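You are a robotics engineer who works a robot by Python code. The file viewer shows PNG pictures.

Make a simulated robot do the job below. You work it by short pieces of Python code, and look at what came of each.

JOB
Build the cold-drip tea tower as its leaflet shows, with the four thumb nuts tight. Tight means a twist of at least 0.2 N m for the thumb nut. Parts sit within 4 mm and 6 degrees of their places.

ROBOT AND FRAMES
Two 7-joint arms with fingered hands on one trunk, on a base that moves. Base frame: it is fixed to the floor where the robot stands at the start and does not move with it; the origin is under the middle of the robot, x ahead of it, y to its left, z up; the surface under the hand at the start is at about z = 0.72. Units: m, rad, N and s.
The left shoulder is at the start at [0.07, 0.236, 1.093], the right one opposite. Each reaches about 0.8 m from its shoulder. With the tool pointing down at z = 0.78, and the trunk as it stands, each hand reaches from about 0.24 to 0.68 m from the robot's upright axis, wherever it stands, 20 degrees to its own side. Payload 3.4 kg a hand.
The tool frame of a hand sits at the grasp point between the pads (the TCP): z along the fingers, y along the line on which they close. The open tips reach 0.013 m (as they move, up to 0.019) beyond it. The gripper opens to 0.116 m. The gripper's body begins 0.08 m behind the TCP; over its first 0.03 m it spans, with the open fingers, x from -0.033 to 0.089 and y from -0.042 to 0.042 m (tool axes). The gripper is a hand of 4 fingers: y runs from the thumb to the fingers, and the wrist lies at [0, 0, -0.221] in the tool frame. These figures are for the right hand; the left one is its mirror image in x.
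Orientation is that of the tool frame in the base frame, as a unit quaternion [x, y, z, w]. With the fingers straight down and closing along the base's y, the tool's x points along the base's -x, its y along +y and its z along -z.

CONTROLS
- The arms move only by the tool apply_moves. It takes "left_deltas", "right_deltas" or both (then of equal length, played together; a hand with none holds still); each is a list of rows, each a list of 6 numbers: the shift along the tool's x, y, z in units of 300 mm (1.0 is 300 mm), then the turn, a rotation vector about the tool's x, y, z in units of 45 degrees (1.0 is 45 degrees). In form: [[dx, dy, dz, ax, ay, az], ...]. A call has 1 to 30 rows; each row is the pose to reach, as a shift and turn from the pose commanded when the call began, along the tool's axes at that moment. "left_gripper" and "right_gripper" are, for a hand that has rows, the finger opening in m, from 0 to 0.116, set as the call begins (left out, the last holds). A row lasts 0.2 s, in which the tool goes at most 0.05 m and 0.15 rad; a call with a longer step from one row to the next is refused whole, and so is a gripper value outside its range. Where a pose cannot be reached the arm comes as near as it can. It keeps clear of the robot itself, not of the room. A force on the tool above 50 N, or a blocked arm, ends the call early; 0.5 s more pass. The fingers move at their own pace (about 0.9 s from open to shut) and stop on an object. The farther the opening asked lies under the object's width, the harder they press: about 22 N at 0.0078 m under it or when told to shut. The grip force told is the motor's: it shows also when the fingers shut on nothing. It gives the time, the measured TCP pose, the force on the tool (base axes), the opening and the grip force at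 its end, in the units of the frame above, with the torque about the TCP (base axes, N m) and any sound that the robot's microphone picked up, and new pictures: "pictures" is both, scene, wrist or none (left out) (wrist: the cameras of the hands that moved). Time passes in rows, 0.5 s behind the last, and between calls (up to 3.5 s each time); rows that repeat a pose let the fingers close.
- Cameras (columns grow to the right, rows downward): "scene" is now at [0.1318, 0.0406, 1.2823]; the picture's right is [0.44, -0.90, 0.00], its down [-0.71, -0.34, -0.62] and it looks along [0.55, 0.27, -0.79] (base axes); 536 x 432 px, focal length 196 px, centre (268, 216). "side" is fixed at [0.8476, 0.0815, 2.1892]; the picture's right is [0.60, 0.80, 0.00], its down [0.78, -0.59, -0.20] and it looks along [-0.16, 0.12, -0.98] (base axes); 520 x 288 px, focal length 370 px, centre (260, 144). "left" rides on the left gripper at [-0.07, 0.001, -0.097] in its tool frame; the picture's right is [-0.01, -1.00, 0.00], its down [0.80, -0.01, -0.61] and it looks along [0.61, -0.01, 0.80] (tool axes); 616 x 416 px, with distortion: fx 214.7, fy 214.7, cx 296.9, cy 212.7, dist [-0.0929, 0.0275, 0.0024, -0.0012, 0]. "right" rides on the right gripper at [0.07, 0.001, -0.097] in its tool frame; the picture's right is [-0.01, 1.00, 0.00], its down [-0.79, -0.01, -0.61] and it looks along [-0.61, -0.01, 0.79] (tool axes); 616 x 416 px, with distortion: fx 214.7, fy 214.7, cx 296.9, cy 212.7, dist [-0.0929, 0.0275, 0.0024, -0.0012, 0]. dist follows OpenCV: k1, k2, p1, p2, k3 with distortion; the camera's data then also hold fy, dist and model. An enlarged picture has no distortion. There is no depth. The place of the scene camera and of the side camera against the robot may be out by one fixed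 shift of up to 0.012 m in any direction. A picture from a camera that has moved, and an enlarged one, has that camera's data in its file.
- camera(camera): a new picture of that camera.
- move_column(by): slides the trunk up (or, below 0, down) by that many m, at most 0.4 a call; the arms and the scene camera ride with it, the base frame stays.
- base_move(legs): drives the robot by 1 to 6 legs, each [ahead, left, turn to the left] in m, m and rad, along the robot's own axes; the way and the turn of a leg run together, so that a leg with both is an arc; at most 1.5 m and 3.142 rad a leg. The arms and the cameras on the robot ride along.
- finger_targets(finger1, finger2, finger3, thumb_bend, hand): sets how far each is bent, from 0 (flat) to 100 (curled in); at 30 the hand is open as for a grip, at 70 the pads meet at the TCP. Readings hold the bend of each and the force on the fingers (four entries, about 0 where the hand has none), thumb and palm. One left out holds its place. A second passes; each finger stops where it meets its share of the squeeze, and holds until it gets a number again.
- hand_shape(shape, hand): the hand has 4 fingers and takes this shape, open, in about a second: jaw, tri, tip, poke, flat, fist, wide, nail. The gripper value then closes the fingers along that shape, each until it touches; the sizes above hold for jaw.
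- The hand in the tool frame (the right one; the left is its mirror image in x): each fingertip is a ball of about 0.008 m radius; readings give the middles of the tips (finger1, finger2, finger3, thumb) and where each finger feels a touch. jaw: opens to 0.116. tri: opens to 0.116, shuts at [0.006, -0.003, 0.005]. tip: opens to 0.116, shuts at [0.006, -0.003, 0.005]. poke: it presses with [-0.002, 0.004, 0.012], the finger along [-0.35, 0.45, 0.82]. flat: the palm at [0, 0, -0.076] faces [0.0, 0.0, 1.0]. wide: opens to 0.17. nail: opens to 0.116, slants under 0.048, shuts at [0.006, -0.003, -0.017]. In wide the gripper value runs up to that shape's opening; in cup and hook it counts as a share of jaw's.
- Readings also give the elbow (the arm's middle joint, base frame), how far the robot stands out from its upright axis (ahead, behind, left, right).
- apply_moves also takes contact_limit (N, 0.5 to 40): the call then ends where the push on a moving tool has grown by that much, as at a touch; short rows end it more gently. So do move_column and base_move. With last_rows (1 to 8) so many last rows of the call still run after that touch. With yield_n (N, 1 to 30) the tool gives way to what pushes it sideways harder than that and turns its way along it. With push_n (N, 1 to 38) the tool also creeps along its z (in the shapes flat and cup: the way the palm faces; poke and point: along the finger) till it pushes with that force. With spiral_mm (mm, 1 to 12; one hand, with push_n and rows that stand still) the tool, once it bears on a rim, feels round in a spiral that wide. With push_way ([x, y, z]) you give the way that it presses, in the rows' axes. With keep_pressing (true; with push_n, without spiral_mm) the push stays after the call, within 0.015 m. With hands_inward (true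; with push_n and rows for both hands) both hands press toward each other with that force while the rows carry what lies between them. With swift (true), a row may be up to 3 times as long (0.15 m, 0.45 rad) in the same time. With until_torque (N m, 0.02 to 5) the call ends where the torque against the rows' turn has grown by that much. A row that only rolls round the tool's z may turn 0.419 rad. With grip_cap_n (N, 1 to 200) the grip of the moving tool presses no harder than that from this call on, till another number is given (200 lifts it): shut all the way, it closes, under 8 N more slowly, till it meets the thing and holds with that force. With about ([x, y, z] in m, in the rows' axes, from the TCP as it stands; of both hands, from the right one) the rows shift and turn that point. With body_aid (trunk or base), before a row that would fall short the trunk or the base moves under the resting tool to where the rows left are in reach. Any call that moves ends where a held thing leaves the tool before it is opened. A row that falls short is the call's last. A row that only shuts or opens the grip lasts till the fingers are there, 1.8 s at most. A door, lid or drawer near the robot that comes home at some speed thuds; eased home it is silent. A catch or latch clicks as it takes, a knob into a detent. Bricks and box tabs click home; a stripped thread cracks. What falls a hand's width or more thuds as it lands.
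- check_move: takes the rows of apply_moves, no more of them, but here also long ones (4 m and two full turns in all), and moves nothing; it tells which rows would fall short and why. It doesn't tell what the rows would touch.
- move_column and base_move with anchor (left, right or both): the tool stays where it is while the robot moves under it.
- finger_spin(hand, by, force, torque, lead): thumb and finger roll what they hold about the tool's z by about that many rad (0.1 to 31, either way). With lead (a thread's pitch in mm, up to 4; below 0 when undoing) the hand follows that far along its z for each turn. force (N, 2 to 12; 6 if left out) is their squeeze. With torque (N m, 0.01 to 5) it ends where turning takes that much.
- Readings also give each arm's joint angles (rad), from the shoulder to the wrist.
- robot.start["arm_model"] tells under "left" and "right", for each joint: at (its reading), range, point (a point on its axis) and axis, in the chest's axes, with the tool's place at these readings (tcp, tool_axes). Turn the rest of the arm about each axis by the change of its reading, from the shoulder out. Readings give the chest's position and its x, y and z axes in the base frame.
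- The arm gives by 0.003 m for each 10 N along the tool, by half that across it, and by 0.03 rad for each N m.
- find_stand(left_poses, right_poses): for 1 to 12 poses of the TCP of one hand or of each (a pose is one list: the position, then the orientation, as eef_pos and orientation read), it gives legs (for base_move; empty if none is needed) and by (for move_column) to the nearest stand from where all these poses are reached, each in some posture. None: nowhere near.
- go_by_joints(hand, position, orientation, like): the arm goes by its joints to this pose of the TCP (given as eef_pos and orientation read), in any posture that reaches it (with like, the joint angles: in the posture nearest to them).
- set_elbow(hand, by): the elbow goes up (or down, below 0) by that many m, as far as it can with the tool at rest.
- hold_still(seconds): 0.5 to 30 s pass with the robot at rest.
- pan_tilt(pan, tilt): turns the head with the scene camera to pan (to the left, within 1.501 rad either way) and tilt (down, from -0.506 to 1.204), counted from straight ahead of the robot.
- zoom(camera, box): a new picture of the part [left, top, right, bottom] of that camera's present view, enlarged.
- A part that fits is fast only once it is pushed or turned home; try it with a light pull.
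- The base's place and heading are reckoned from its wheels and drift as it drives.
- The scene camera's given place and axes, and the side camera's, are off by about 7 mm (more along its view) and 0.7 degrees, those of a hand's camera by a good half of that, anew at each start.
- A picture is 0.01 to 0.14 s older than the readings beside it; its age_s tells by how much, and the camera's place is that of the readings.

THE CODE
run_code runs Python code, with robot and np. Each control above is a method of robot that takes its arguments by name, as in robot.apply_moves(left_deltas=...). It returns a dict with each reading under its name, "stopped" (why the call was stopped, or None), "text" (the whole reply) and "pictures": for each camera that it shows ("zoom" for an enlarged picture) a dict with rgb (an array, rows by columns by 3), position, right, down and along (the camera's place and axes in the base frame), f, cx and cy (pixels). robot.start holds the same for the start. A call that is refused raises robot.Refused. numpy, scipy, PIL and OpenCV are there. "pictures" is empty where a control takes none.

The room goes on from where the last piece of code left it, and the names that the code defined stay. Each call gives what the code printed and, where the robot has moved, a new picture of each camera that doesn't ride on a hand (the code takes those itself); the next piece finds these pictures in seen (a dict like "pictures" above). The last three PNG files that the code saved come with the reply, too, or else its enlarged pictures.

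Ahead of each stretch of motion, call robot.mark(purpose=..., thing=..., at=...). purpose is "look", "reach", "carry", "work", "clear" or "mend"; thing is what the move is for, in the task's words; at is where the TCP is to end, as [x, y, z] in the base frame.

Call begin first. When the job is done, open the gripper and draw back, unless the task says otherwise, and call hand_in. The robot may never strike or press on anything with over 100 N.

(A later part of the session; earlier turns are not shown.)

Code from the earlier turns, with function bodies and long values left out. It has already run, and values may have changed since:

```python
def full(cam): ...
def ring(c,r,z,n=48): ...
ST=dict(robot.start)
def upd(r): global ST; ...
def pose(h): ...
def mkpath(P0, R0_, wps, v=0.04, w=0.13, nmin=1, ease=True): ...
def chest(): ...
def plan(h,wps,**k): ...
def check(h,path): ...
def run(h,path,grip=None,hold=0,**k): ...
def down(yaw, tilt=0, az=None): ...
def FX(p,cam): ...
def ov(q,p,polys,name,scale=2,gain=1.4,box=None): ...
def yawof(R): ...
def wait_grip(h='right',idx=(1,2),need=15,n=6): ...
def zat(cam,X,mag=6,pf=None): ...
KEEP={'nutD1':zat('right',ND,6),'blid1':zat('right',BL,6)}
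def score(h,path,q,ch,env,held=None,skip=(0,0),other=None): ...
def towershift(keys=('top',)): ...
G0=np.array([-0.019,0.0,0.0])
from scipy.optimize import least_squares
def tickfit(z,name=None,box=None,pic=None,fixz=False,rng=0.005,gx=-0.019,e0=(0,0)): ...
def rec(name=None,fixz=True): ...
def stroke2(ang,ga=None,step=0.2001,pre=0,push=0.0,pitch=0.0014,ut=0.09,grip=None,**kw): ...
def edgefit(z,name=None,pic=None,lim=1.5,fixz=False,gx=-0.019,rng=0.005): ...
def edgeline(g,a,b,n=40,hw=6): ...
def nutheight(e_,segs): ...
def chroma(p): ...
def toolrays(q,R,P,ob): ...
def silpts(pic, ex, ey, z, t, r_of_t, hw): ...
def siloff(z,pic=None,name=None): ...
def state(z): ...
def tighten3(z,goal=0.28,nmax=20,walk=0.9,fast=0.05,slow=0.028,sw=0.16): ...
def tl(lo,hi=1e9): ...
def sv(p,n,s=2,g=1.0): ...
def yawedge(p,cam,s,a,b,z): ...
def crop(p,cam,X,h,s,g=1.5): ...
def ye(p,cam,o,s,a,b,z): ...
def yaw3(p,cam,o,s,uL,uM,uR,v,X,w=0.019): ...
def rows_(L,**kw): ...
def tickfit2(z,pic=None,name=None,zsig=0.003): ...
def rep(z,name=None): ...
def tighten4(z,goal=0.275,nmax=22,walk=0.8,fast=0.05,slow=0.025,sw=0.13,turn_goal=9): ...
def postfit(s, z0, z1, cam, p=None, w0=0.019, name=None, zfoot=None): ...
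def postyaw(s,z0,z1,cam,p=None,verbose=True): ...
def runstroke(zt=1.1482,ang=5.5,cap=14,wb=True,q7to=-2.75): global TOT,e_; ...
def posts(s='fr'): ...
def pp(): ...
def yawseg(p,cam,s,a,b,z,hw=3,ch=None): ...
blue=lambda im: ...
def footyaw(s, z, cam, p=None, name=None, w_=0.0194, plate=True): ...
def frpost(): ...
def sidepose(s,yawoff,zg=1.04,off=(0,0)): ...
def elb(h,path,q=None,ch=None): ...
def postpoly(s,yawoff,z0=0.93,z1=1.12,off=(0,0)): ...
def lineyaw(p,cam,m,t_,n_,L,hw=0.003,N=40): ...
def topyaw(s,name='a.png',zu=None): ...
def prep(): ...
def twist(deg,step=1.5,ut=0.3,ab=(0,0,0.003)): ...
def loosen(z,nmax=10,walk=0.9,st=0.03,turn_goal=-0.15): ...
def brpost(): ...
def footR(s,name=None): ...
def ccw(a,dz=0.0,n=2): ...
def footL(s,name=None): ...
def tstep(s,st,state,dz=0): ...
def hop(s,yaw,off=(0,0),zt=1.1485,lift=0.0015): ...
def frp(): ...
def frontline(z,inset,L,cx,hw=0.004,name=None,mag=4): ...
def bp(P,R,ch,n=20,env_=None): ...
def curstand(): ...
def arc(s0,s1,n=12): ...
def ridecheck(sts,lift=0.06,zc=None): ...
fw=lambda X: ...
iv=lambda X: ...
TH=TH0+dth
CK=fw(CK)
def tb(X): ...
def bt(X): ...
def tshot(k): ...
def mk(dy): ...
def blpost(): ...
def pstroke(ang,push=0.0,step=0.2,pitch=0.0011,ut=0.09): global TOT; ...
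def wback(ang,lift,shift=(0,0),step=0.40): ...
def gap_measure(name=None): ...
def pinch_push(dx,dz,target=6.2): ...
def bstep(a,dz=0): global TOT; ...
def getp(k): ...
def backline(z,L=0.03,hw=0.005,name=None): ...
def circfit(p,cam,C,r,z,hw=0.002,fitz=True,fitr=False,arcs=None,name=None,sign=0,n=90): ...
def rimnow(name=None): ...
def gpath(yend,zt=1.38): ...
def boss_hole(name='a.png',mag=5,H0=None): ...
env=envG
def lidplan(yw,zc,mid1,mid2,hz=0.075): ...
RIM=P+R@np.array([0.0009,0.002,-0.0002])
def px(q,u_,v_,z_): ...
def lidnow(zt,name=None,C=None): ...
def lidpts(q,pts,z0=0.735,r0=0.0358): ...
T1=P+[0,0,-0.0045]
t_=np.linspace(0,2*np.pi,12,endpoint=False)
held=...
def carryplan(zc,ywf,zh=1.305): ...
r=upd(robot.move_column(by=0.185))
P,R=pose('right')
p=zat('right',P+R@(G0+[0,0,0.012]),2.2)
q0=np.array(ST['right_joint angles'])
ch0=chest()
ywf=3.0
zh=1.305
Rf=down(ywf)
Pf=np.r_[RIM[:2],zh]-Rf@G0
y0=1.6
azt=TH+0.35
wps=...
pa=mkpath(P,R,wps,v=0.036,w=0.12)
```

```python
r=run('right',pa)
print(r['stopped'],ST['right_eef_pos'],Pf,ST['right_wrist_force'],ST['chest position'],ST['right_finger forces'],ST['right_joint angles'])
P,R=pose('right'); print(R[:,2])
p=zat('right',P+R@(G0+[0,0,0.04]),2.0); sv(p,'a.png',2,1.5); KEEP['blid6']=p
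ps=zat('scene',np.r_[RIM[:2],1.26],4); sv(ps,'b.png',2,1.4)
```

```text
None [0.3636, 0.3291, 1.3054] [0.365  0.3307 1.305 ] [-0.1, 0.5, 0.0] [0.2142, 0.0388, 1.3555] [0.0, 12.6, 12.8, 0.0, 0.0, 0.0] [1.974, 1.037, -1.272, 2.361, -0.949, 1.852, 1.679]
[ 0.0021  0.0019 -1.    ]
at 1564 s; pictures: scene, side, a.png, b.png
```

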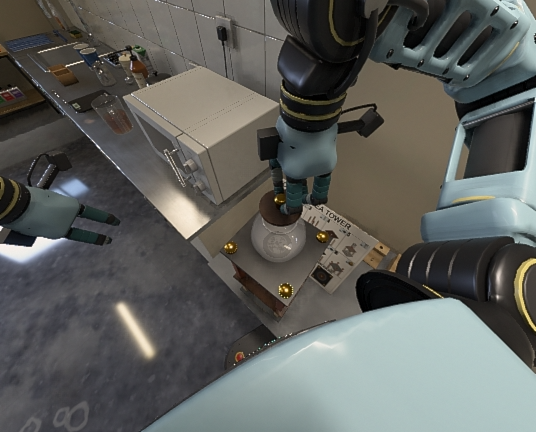

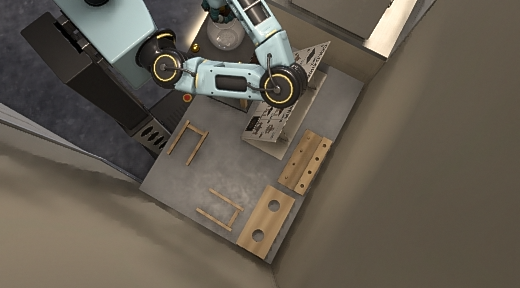

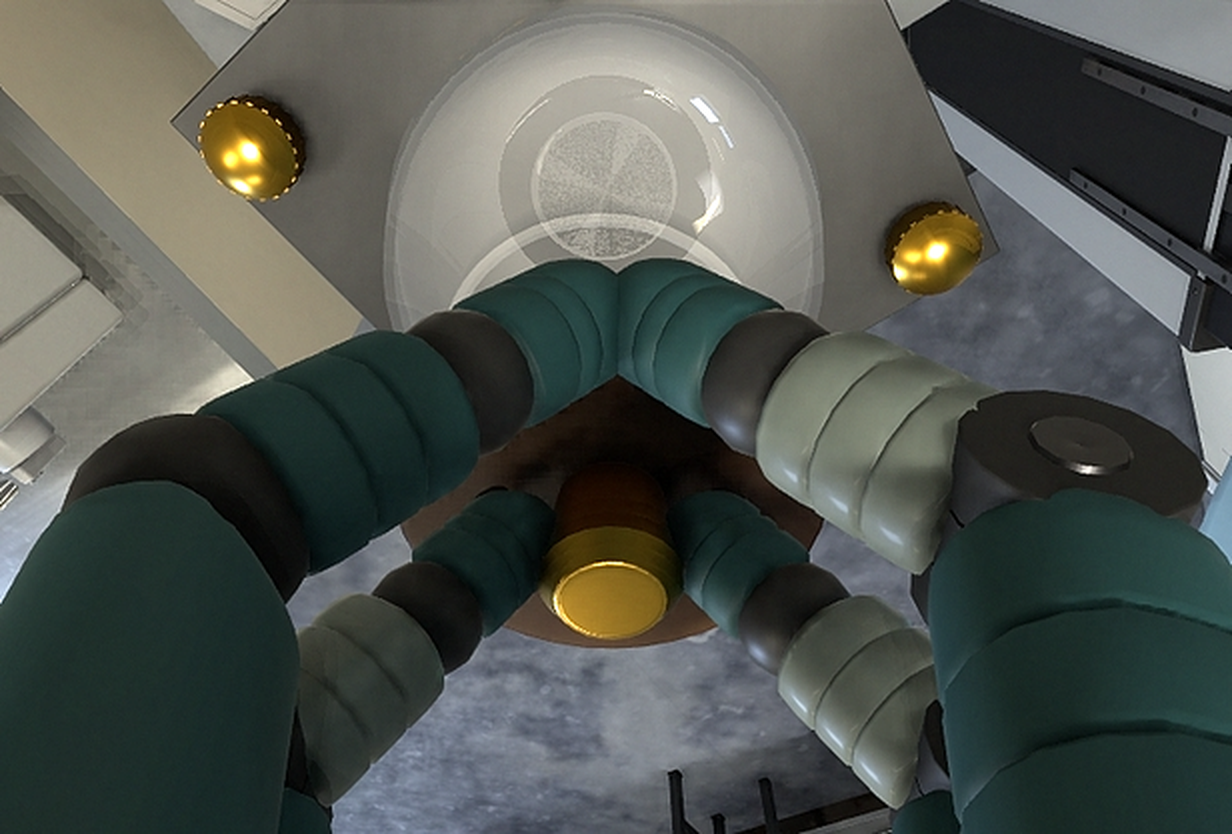

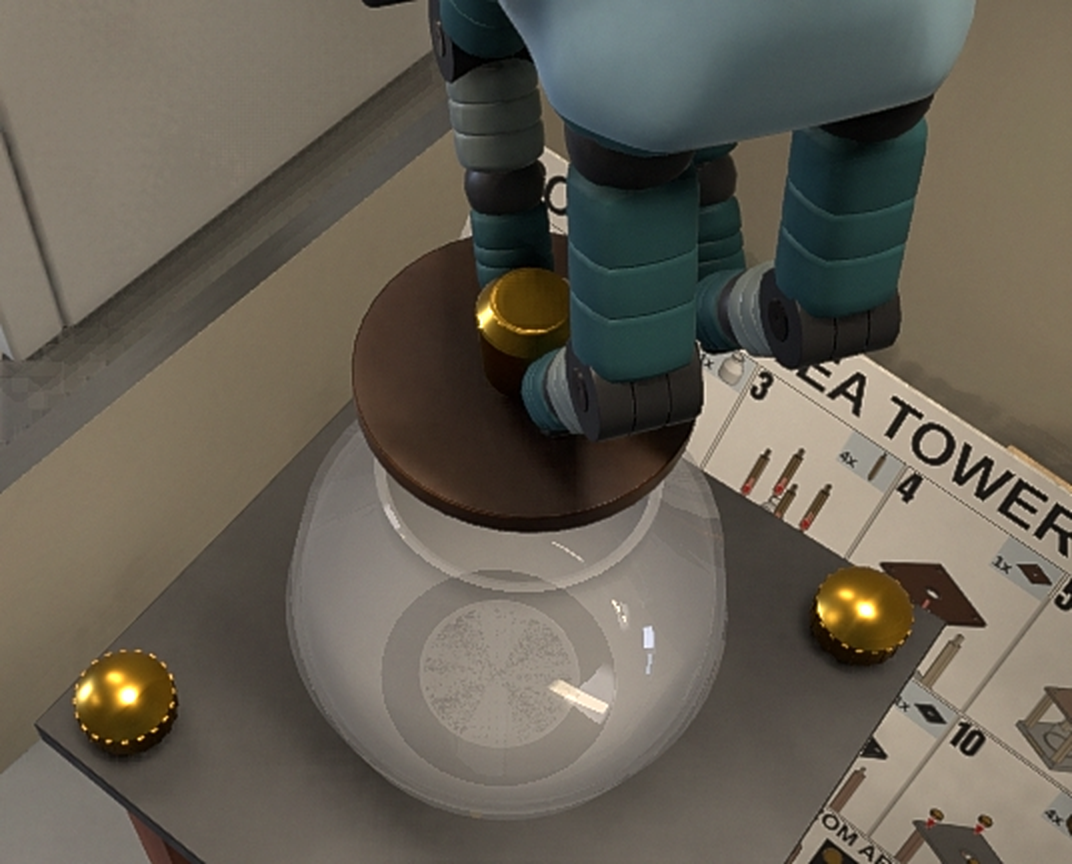

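```python
def lid_rim(nm=True):
    P,R=pose('right'); yw=yawof(R); L0=P+R@np.array([-0.0188,-0.0005,0.0169]); out={}
    p=zat('right',P+R@(G0+[0,0,0.04]),2.0); q=FX(p,'right')
    rim=circfit(p,'right',RIM,0.0328,RIM[2],hw=0.003,fitz=False,sign=-1,arcs=[(yw+np.pi-0.85,yw+np.pi+0.85)])
    bs=circfit(p,'right',np.r_[RIM[:2],1.133],0.0345,1.133,hw=0.004,fitz=False,fitr=True,sign=1,arcs=[(yw+np.pi-1.7,yw+np.pi+1.7)])
    ld=circfit(p,'right',L0,0.0358,L0[2],hw=0.002,fitz=False,sign=1,arcs=[(yw-0.5,yw+0.5),(yw+1.3,yw+1.5),(yw-1.5,yw-1.3)])
    if nm: ov(q,p,[y_[None] for y_ in np.r_[ring(rim[0][:2],0.0328,RIM[2],36),ring(bs[0][:2],bs[0][3],1.133,24),ring(ld[0][:2],0.0358,L0[2],36)]],'a.png',2,1.5)
    print('hand: rim',rim,'base',bs,'lid',ld,'in tool',(R.T@(ld[0][:3]-P)*1000).round(1),'rim-lid',((rim[0][:2]-ld[0][:2])*1000).round(1),'base-lid',((bs[0][:2]-ld[0][:2])*1000).round(1))
    ps=zat('scene',np.r_[RIM[:2],1.26],5); qs=FX(ps,'scene'); az=np.arctan2(qs['position'][1]-RIM[1],qs['position'][0]-RIM[0]); o=np.array([-0.003,0,0])
    rs=circfit(ps,'scene',RIM+o,0.0328,RIM[2],hw=0.004,fitz=False,fitr=True,sign=-1,arcs=[(az-1.3,az+1.2)])
    ls=circfit(ps,'scene',L0+o,0.0358,L0[2],hw=0.004,fitz=False,fitr=True,sign=1,arcs=[(az-2.6,az-1.4),(az+1.25,az+1.45)])
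    if nm: ov(qs,ps,[y_[None] for y_ in np.r_[ring(rs[0][:2],rs[0][3],RIM[2],36),ring(ls[0][:2],ls[0][3],L0[2],36)]],'b.png',2,1.5)
    print('scene: rim',rs,'lid',ls,'rim-lid',((rs[0][:2]-ls[0][:2])*1000).round(1))
lid_rim()
```

```text
hand: rim (array([0.3463, 0.3336, 1.2495, 0.0328]), 26, 0.079) base (array([0.3462, 0.3337, 1.133 , 0.034 ]), 45, 0.098) lid (array([0.3448, 0.3307, 1.2885, 0.0358]), 10, 0.173) in tool [-18.9   1.1  16.9] rim-lid [1.5 2.9] base-lid [1.4 3. ]
scene: rim (array([0.3427, 0.3332, 1.2495, 0.0328]), 37, 0.035) lid (array([0.342 , 0.3326, 1.2885, 0.0362]), 23, 0.048) rim-lid [0.7 0.6]
at 1564 s; pictures: a.png, b.png
```

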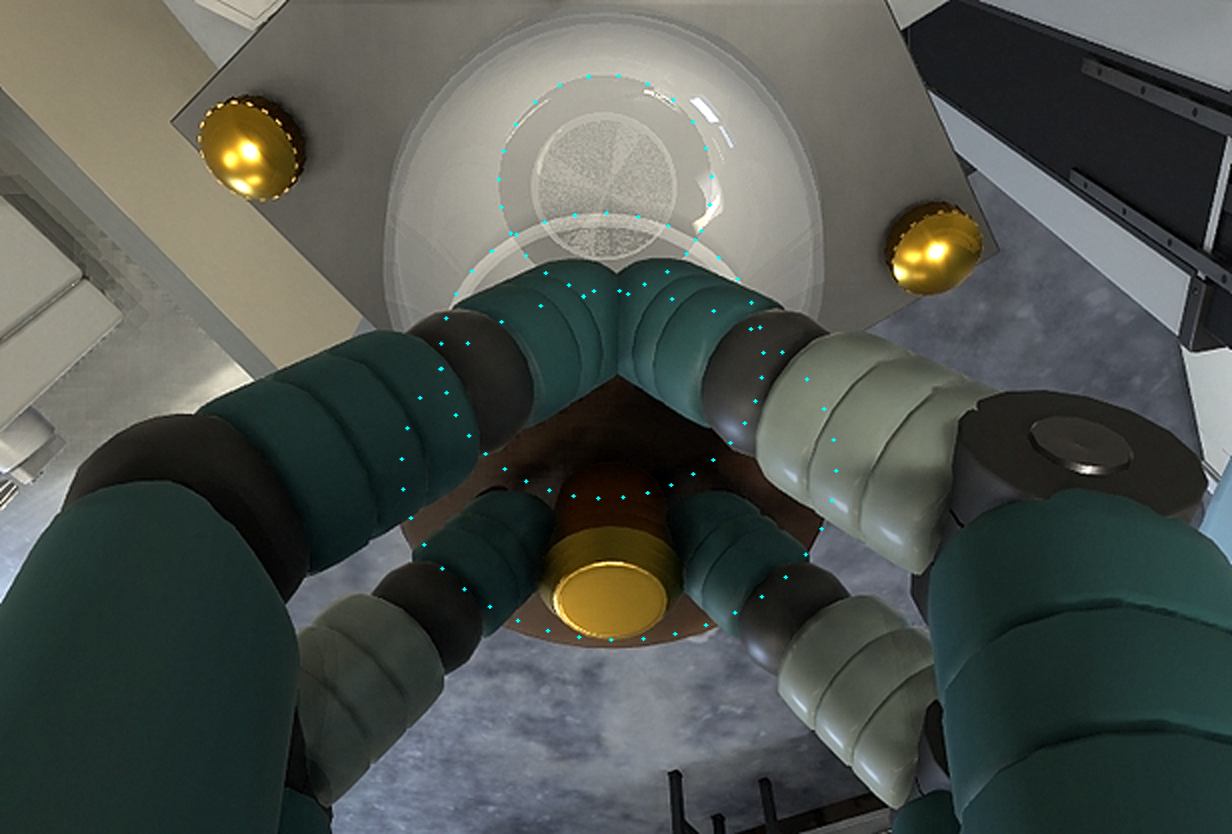

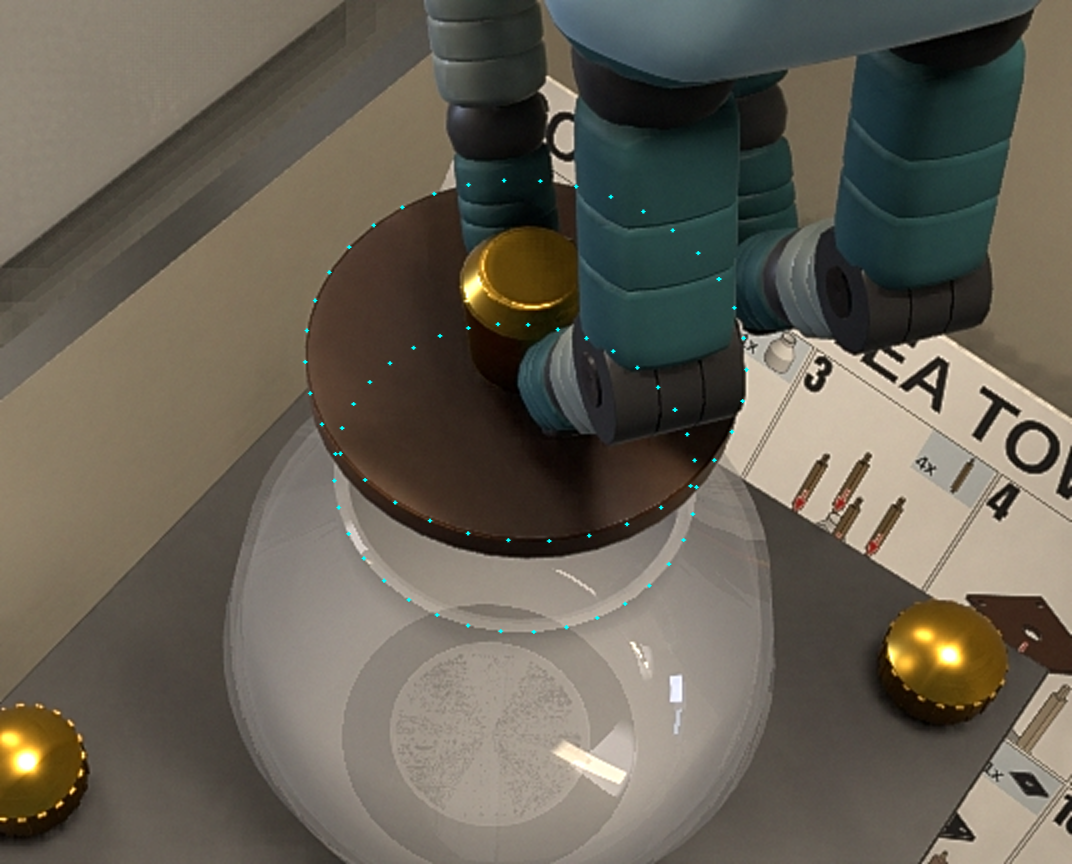

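```python
P,R=pose('right'); q=FX(KEEP['blid6'],'right')
v,e=lidpts(q,[(612,648),(401,527),(410,548),(822,520),(811,548),(505,629),(718,626)],z0=1.2885); print(v,e,(R.T@(v-P)*1000).round(1))
for z_ in (0.0045,0.0055,0.0065): print(z_,(R.T@(px(q,611,600,P[2]+z_)-P)*1000).round(1))
X=np.array([px(q,a,b,P[2]-0.0169) for a,b in [(612,648),(401,527),(410,548),(822,520),(811,548),(505,629),(718,626)]])
s=least_squares(lambda c:(np.hypot(*(X[:,:2]-c[:2]).T)-c[2])*1e3,np.r_[v[:2],0.0358]); print(s.x,(np.array([0.3463,0.3336])-s.x[:2])*1000)
```

```text
[0.3449 0.3322 1.2906] [-2.2 -1.8  0.5 -0.9  2.1  3.3 -1.2] [-18.9  -0.4  14.8]
0.0045 [-21.7  -0.1  -4.5]
0.0055 [-20.6  -0.1  -5.5]
0.0065 [-19.6  -0.1  -6.5]
[0.3433 0.3324 0.0365] [3.0411 1.1677]
at 1564 s; pictures: none, as the robot has not moved
```

```python
P,R=pose('right'); Rg=down(yawof(R)); d=np.array([0.0014,0.0015,0])
path=plan('right',[(P+d+[0,0,-0.012],Rg),(P+d+[0,0,-0.022],Rg)],v=0.006,ease=False)
print(check('right',path+[(P+d+[0,0,-0.037],Rg)]))
r=run('right',path,contact_limit=3)
print(r['stopped'],ST['right_eef_pos'],ST['right_wrist_force'],ST['right_joint angles'])
def lid_rim2():
    P,R=pose('right'); yw=yawof(R); L0=P+R@np.array([-0.0191,-0.0003,0.015])
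    p=zat('right',np.r_[RIM[:2],1.133],4)
    bs=circfit(p,'right',np.r_[RIM[:2],1.133],0.034,1.133,hw=0.004,fitz=False,fitr=True,sign=1,arcs=[(yw+np.pi-1.5,yw+np.pi+1.5)],name='a.png')
    print('hand: base',bs,'lid',L0.round(4),'base-lid',((bs[0][:2]-L0[:2])*1000).round(1),'RIM-lid',((RIM[:2]-L0[:2])*1000).round(1))
    ps=zat('scene',np.r_[RIM[:2],1.26],6); qs=FX(ps,'scene'); az=np.arctan2(qs['position'][1]-RIM[1],qs['position'][0]-RIM[0]); o=np.array([-0.0035,0,0])
    rs=circfit(ps,'scene',RIM+o,0.0328,RIM[2],hw=0.002,fitz=False,fitr=False,sign=-1,arcs=[(az-0.9,az+0.9)])
    ls=circfit(ps,'scene',L0+o,0.0358,L0[2],hw=0.003,fitz=False,fitr=True,sign=1,arcs=[(az-2.6,az-1.4),(az+1.25,az+1.45)])
    ov(qs,ps,[y_[None] for y_ in np.r_[ring(rs[0][:2],rs[0][3],RIM[2],36),ring(ls[0][:2],ls[0][3],L0[2],36)]],'b.png',2,1.5)
    print('scene: rim',rs,'lid',ls,'rim-lid',((rs[0][:2]-ls[0][:2])*1000).round(1))
lid_rim2()
```

```text
every row is in reach
None [0.3651, 0.3311, 1.2837] [0.7, 0.6, 0.5] [1.927, 1.068, -1.299, 2.407, -1.009, 1.815, 1.667]
hand: base (array([0.346 , 0.3336, 1.133 , 0.034 ]), 43, 0.047) lid [0.3462 0.334  1.2687] base-lid [-0.2 -0.4] RIM-lid [-0.  -0.7]
scene: rim (array([0.3426, 0.3332, 1.2495, 0.0328]), 27, 0.043) lid (array([0.3428, 0.3333, 1.2687, 0.0358]), 23, 0.063) rim-lid [-0.2 -0.1]
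at 1566 s; pictures: scene, side, a.png, b.png
```

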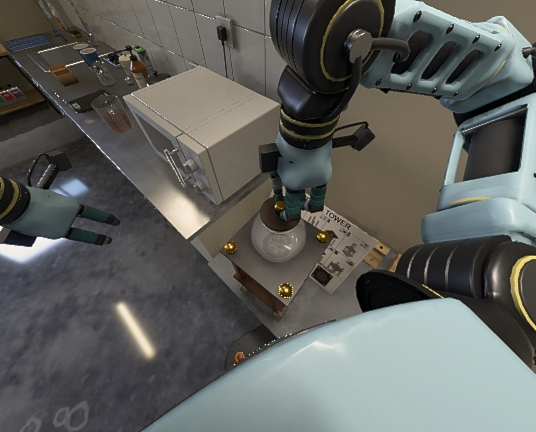

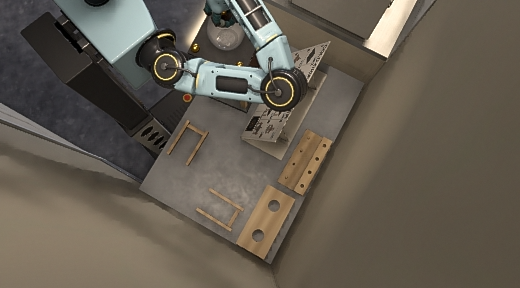

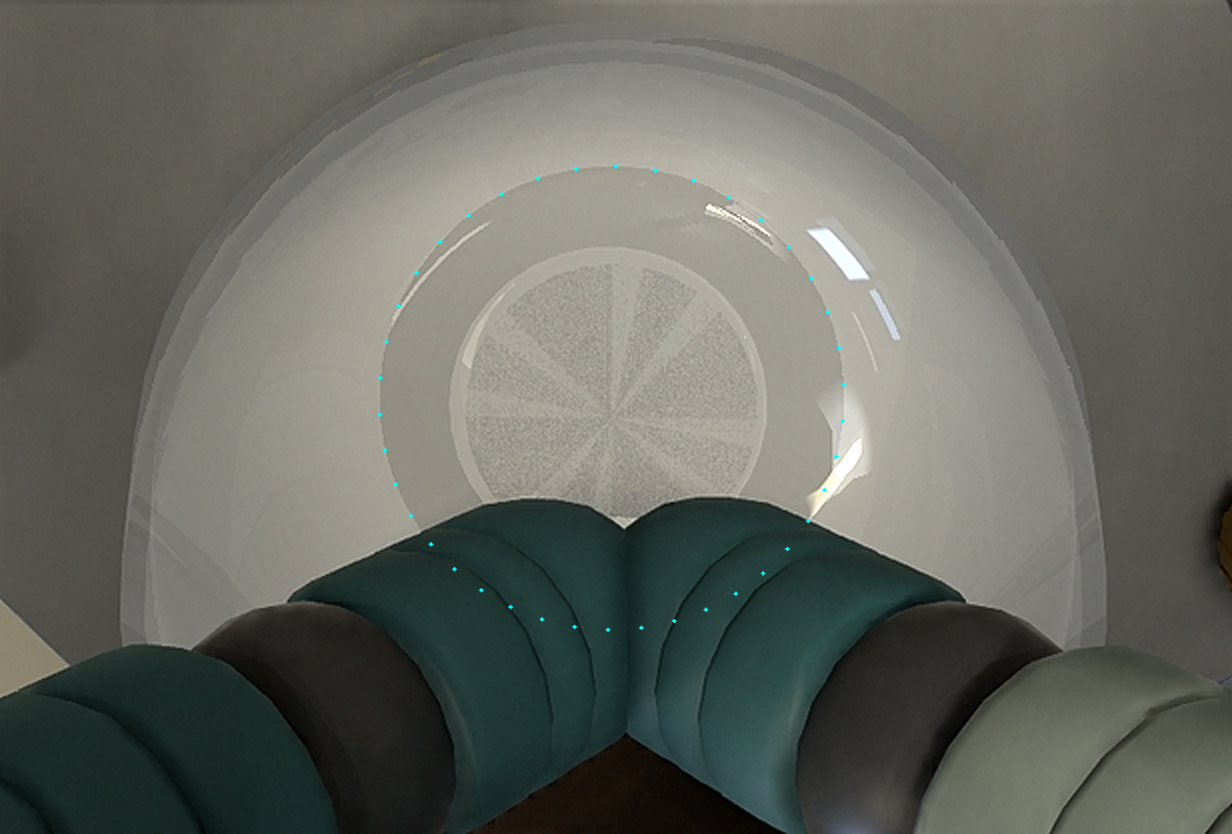

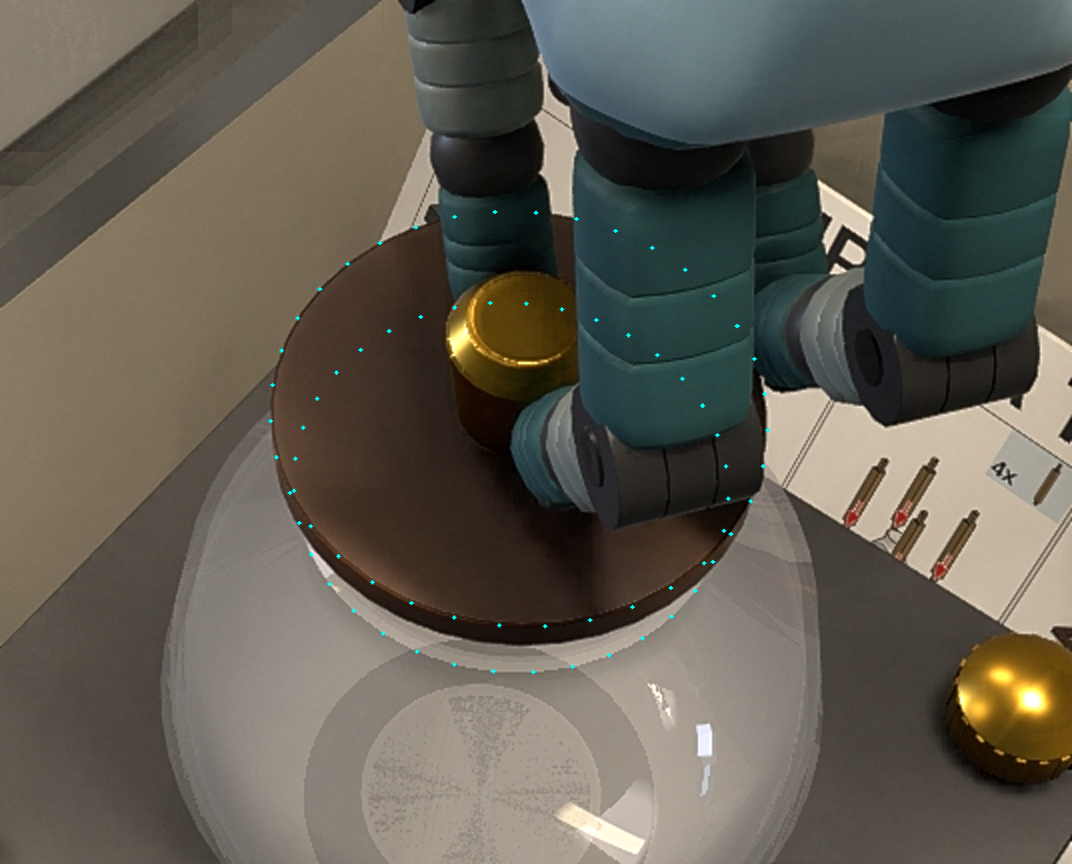

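```python
P,R=pose('right')
path=[(P+[-0.0001,-0.0002,-z_],R) for z_ in np.arange(0.0025,0.0176,0.0025)]
r=run('right',path,contact_limit=2.5)
print(r['stopped'],ST['right_eef_pos'],ST['right_wrist_force'],ST['right_ft_torque'],ST['right_finger forces'])
lid_rim2()
```

```text
stopped in row 7 (right hand): the force on the tool changed by as much as was asked; the commanded pose now lies on the row's line, as far along as the tool got [0.3665, 0.3306, 1.2696] [-0.8, -0.5, -1.2] [0.0, 0.02, -0.02] [0.0, 14.3, 14.1, 0.0, 0.1, 0.0]
hand: base (array([0.3464, 0.3337, 1.133 , 0.034 ]), 43, 0.06) lid [0.3476 0.3335 1.2546] base-lid [-1.2  0.2] RIM-lid [-1.4 -0.2]
scene: rim (array([0.3429, 0.3336, 1.2495, 0.0328]), 24, 0.142) lid (array([0.3444, 0.3327, 1.2546, 0.0364]), 23, 0.065) rim-lid [-1.5  0.9]
at 1568 s; pictures: scene, side, a.png, b.png
```

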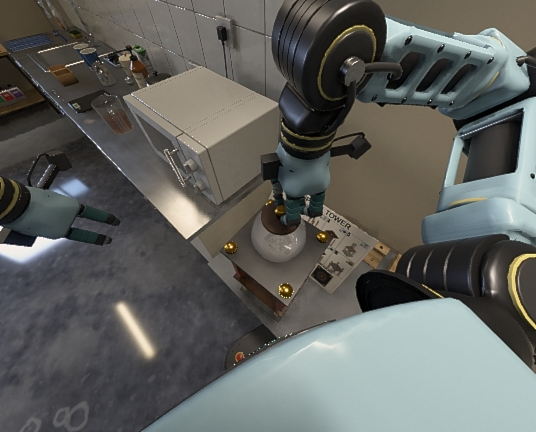

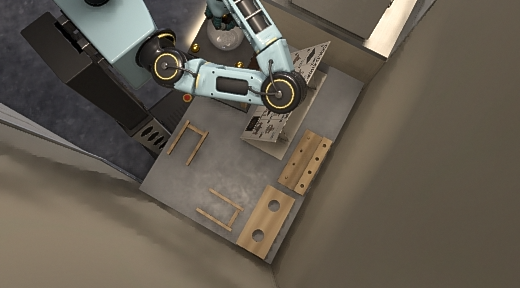

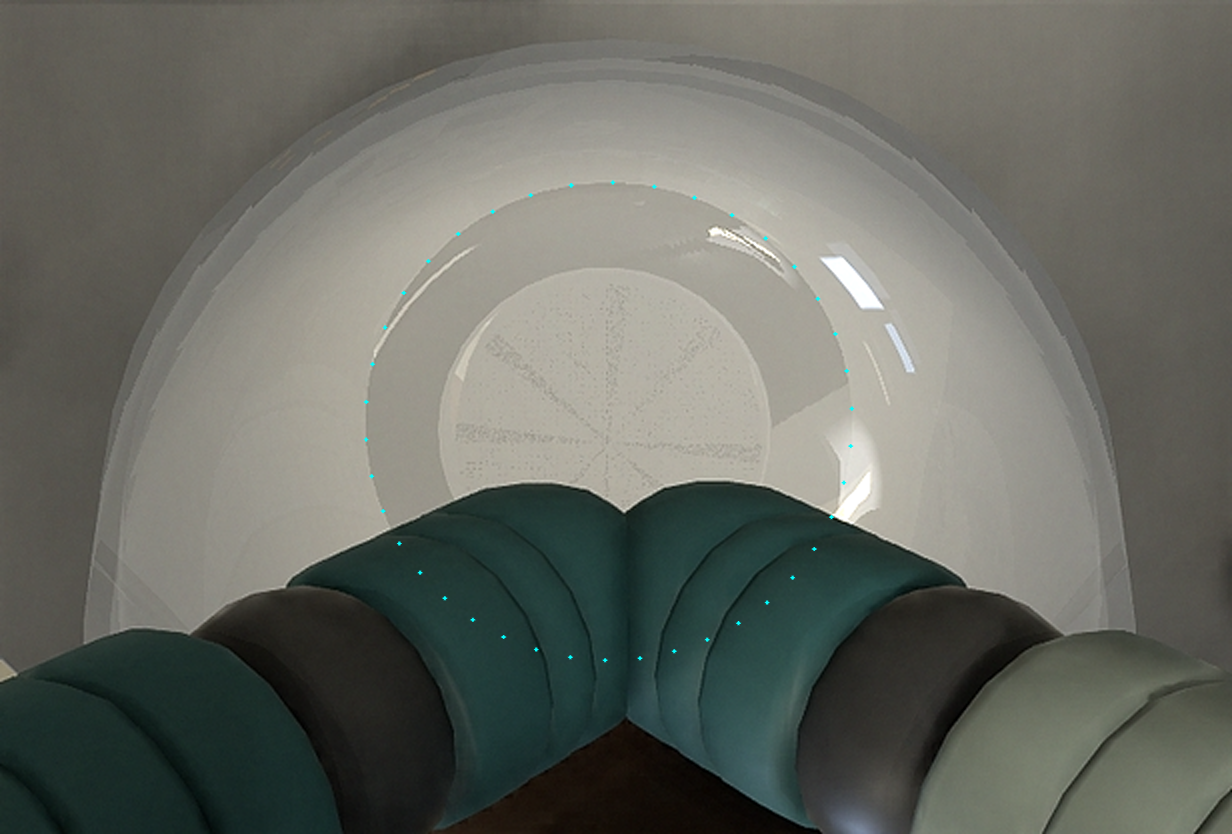

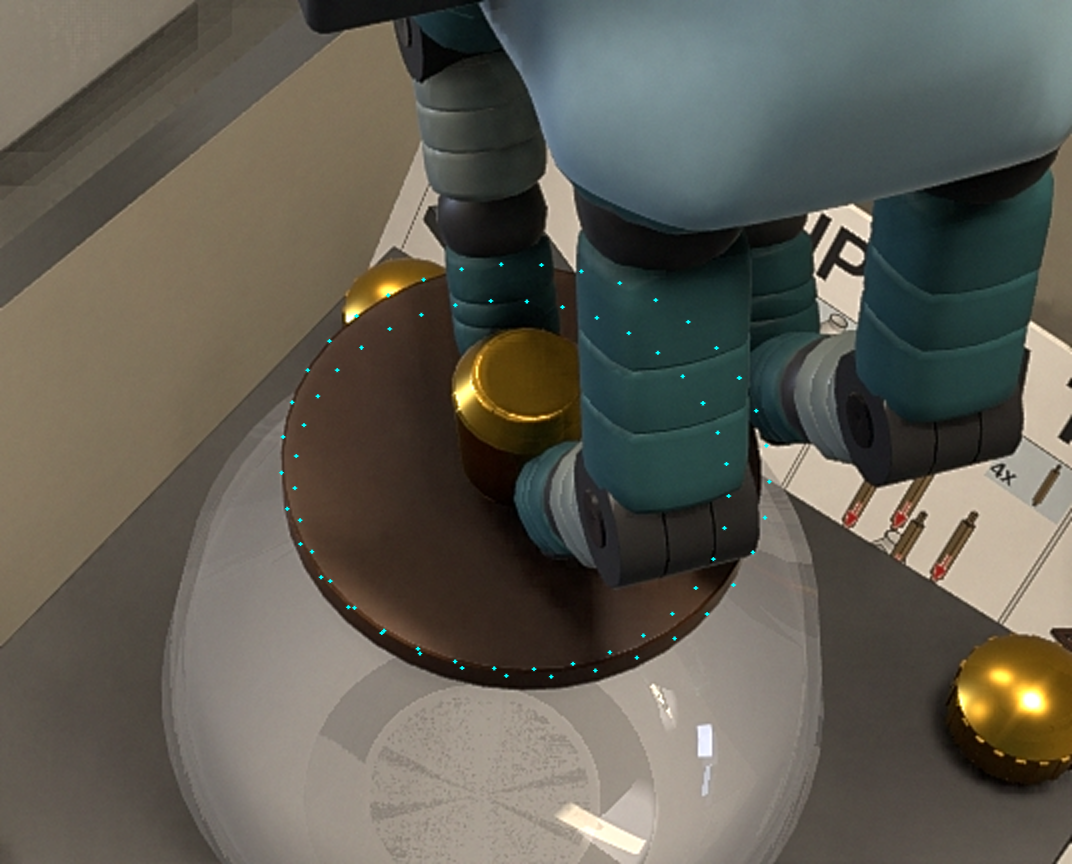

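```python
P,R=pose('right')
robot.mark(purpose='clear',thing='brown lid',at=[float(v) for v in P+[0,0,0.06]])
r=run('right',[(P+[-0.0005,0,0.0003],R)],grip=0.042)
print(r['stopped'],ST['right_eef_pos'],ST['right_wrist_force'],ST['right_finger_gap'],ST['right_finger forces'])
if ST['right_finger_gap']>0.032 and max(ST['right_finger forces'])<1.5:
    pa=plan('right',[(P+[0,0,0.06],R)],v=0.025); print(check('right',pa))
    r=run('right',pa)
    print(r['stopped'],ST['right_eef_pos'],ST['right_wrist_force'],ST['right_finger_gap'],ST['right_finger forces'],ST['right_joint angles'])
P,R=pose('right'); p=zat('right',np.r_[RIM[:2],1.22],2.0); sv(p,'a.png',2,1.5)
ps=zat('scene',np.r_[RIM[:2],1.22],4); sv(ps,'b.png',2,1.4)
```

```text
None [0.3655, 0.3314, 1.2711] [0.8, -0.2, 1.2] 0.041 [0.0, 0.0, 0.1, 0.0, 0.0, 0.0]
every row is in reach
None [0.3651, 0.329, 1.3279] [-0.9, -0.2, -0.5] 0.0413 [0.1, 0.0, 0.0, 0.0, 0.0, 0.0] [1.995, 1.012, -1.223, 2.299, -0.901, 1.906, 1.681]
at 1570 s; pictures: scene, side, a.png, b.png
```

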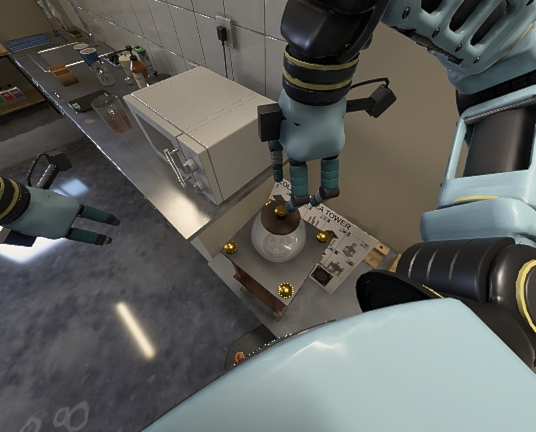

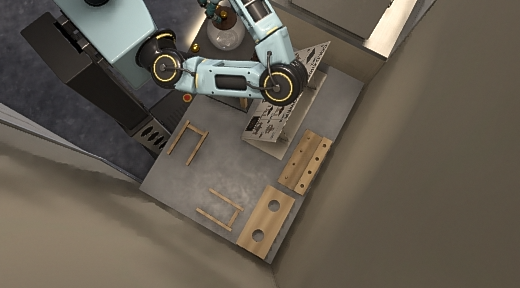

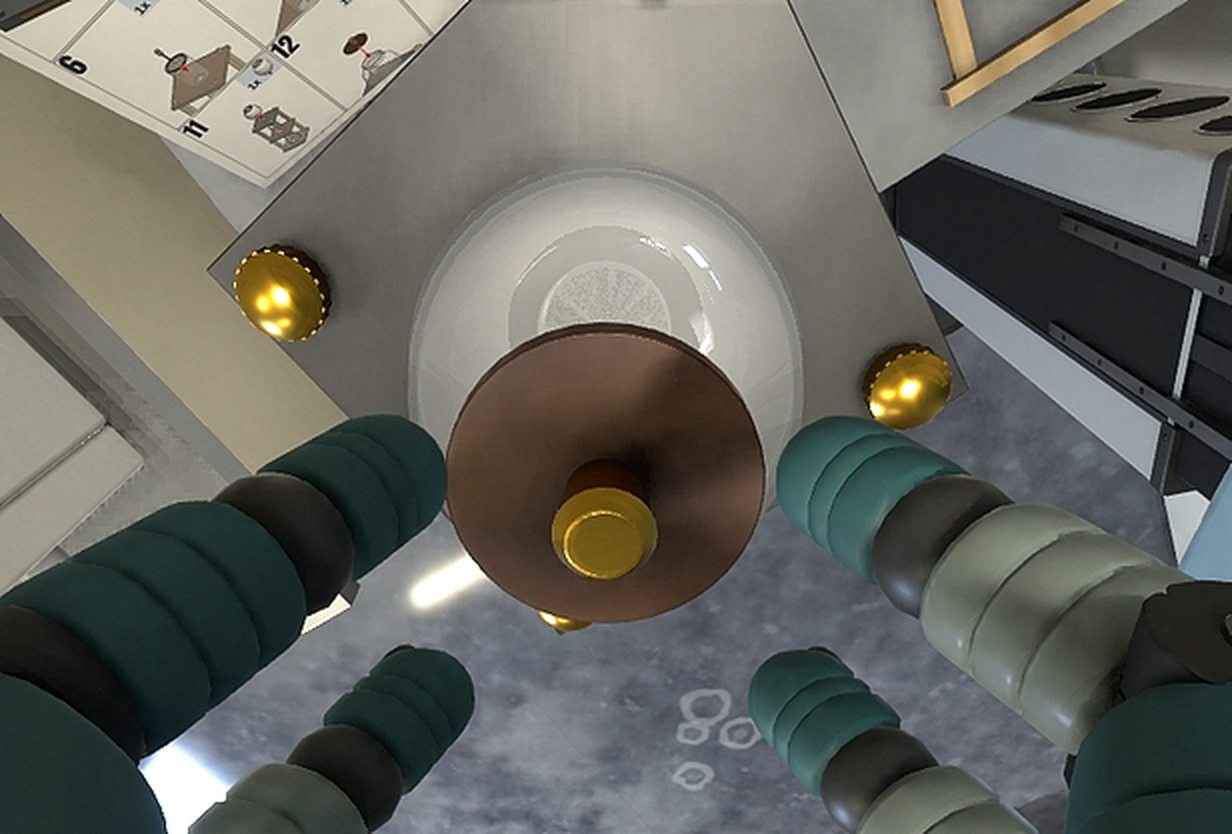

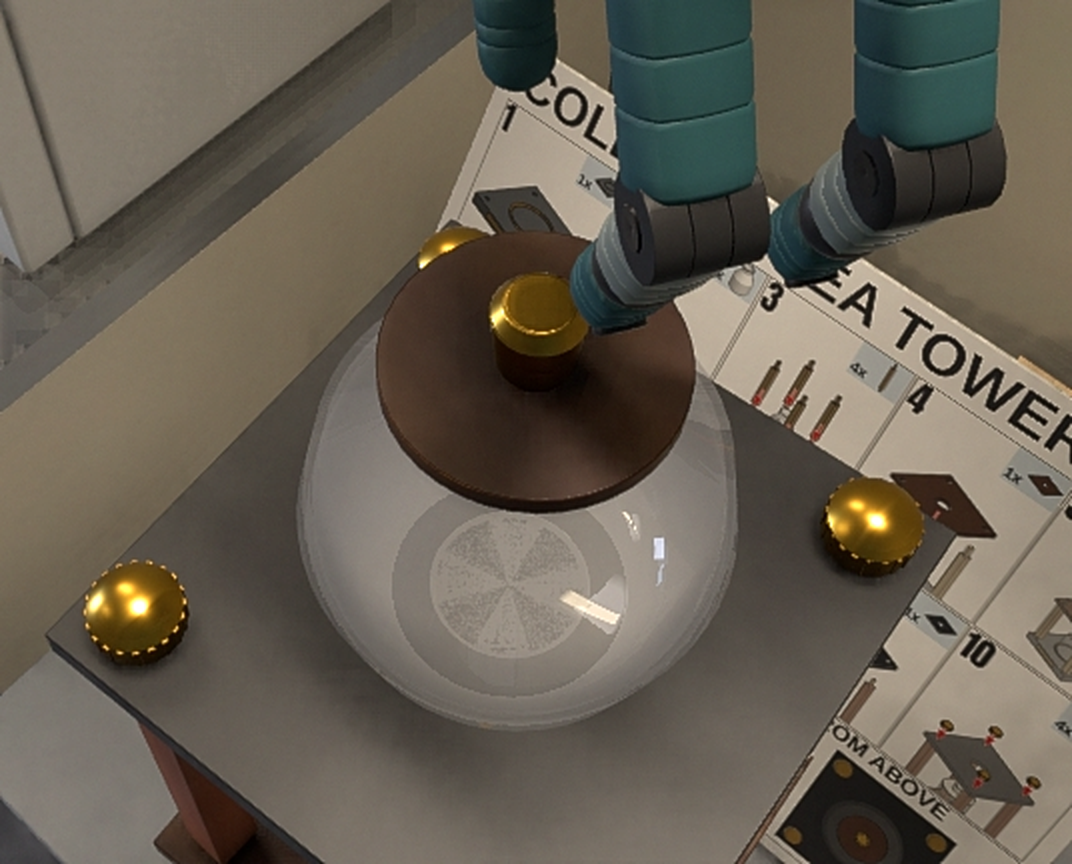

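```python
P,R=pose('right'); yw=yawof(R); p=zat('right',np.r_[RIM[:2],1.255],3.5)
print('lid',circfit(p,'right',np.r_[RIM[:2],1.2555],0.0358,1.2555,hw=0.0015,fitz=True,arcs=[(yw-2.0,yw+2.0)]),RIM)
print(circfit(p,'right',np.r_[RIM[:2],1.277],0.0078,1.277,hw=0.0015,fitz=False,fitr=True,name='a.png'))
pl=full('left'); sv(pl,'b.png',2,1.4)
pr=full('right'); sv(pr,'c.png',2,1.3)
```

```text
lid (array([0.3473, 0.3326, 1.2547, 0.0358]), 55, 0.05) [0.3462 0.3334 1.2495]
(array([0.3473, 0.3329, 1.277 , 0.0079]), 79, 0.117)
at 1570 s; pictures: a.png, b.png, c.png
```

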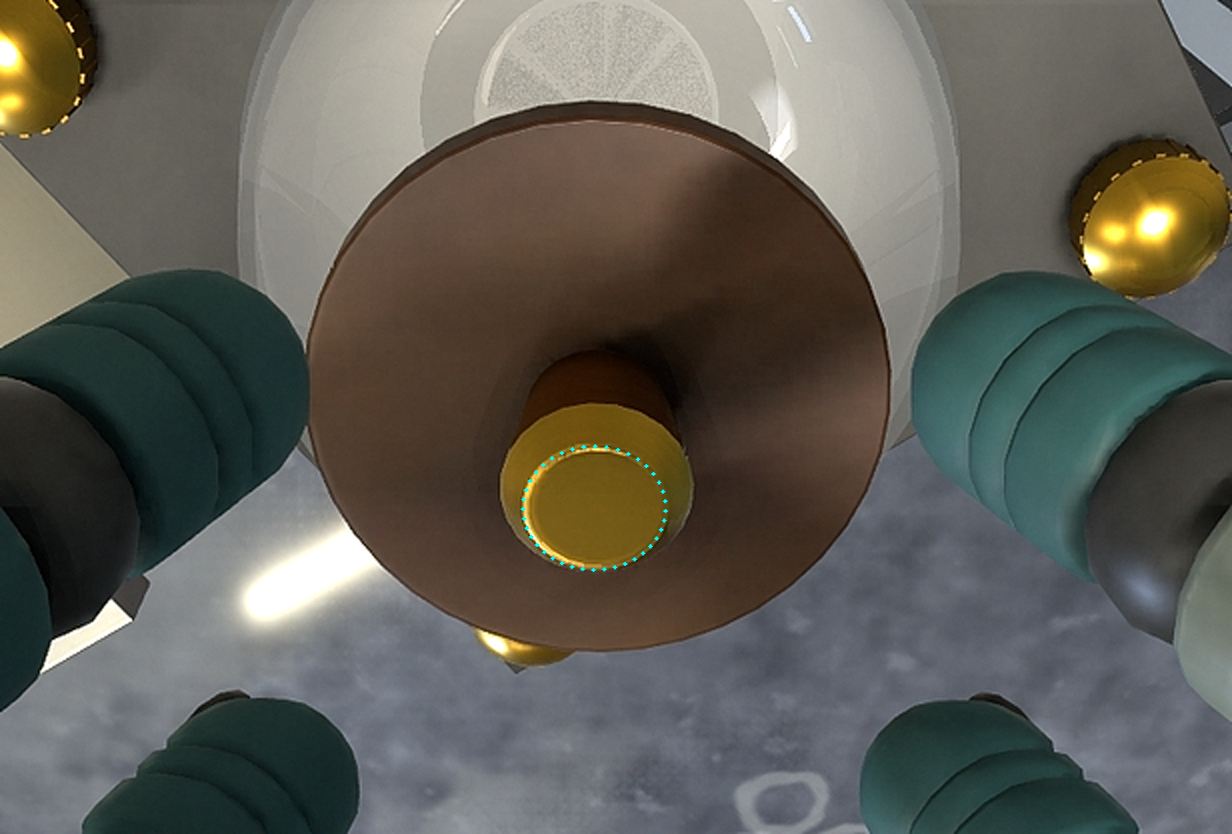

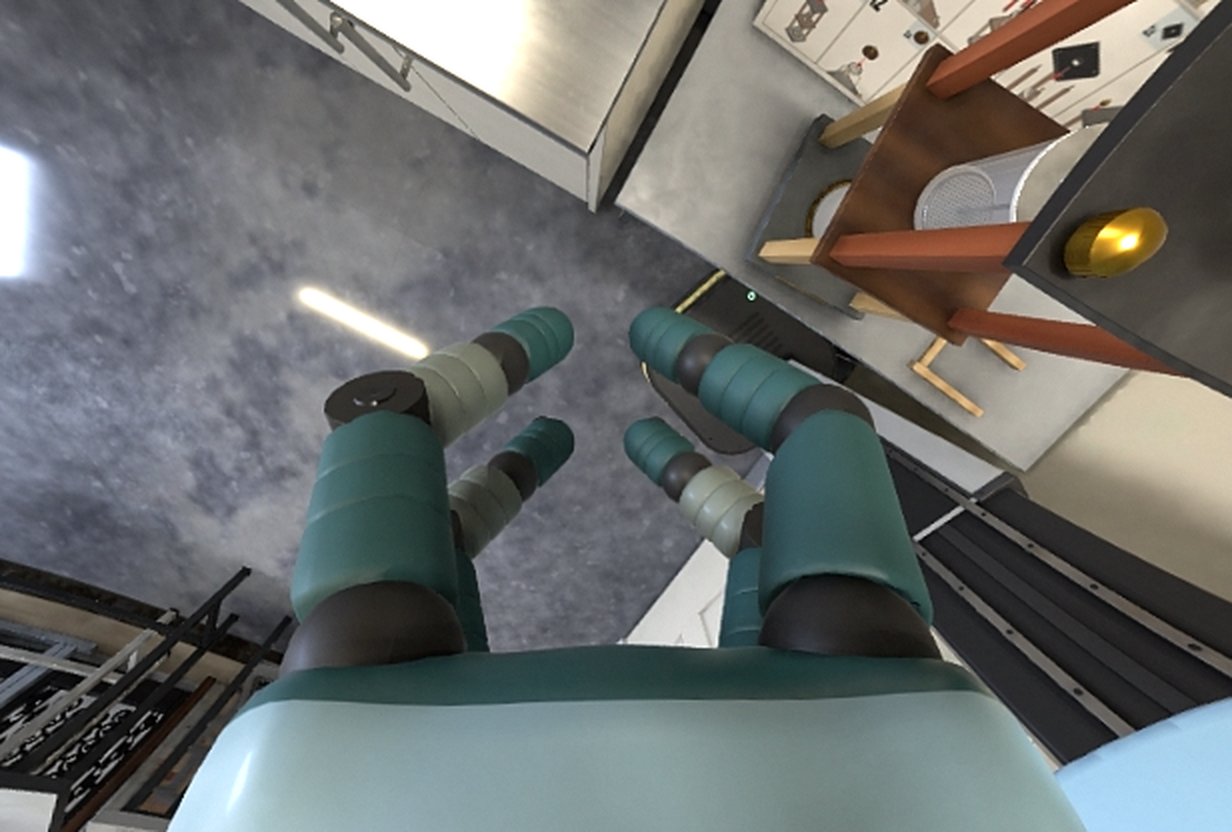

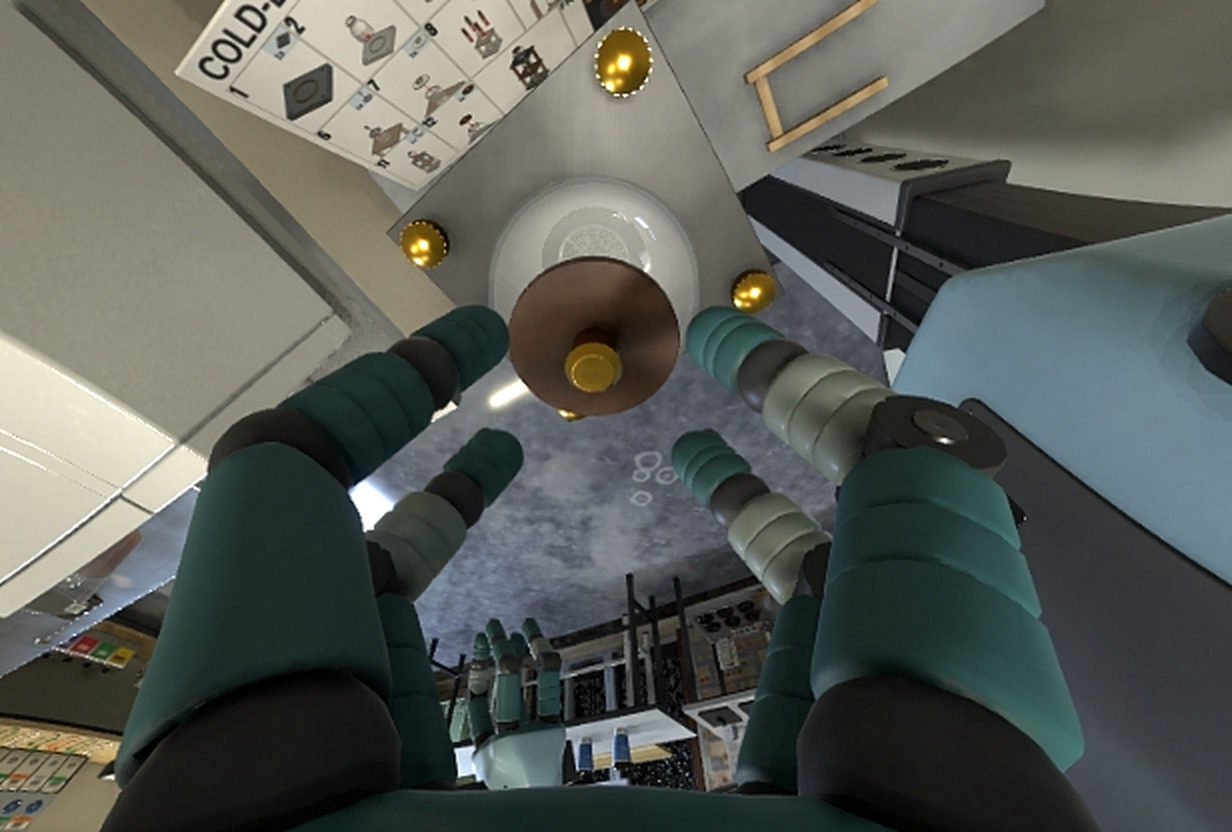

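```python
p=zat('left',np.r_[CK[:2],0.97],3.2); sv(p,'a.png',2,1.5)
p=zat('left',np.r_[CK[:2],0.76],4.5); sv(p,'b.png',2,1.5)
print(towershift(('top','base')))
print(tb(p['position']))
```

```text
Traceback (most recent call last):
  File "code454", line 3, in <module>
    print(towershift(('top','base')))
          ~~~~~~~~~~^^^^^^^^^^^^^^^^
  File "code187", line 11, in towershift
    L={'top':{'bl':LP('bl',(0.0195,0.0195),ZP),'br':LP('br',(0.0195,-0.0195),ZP),'ctr':CK+Rz(BY)@[-0.02,0,0]},'base':{'base':LP('br',(0.0195,-0.0195),0.748)}}[k]
                   ~~^^^^^^^^^^^^^^^^^^^^^^^^^
TypeError: 'numpy.ndarray' object is not callable
at 1570 s; pictures: a.png, b.png
```

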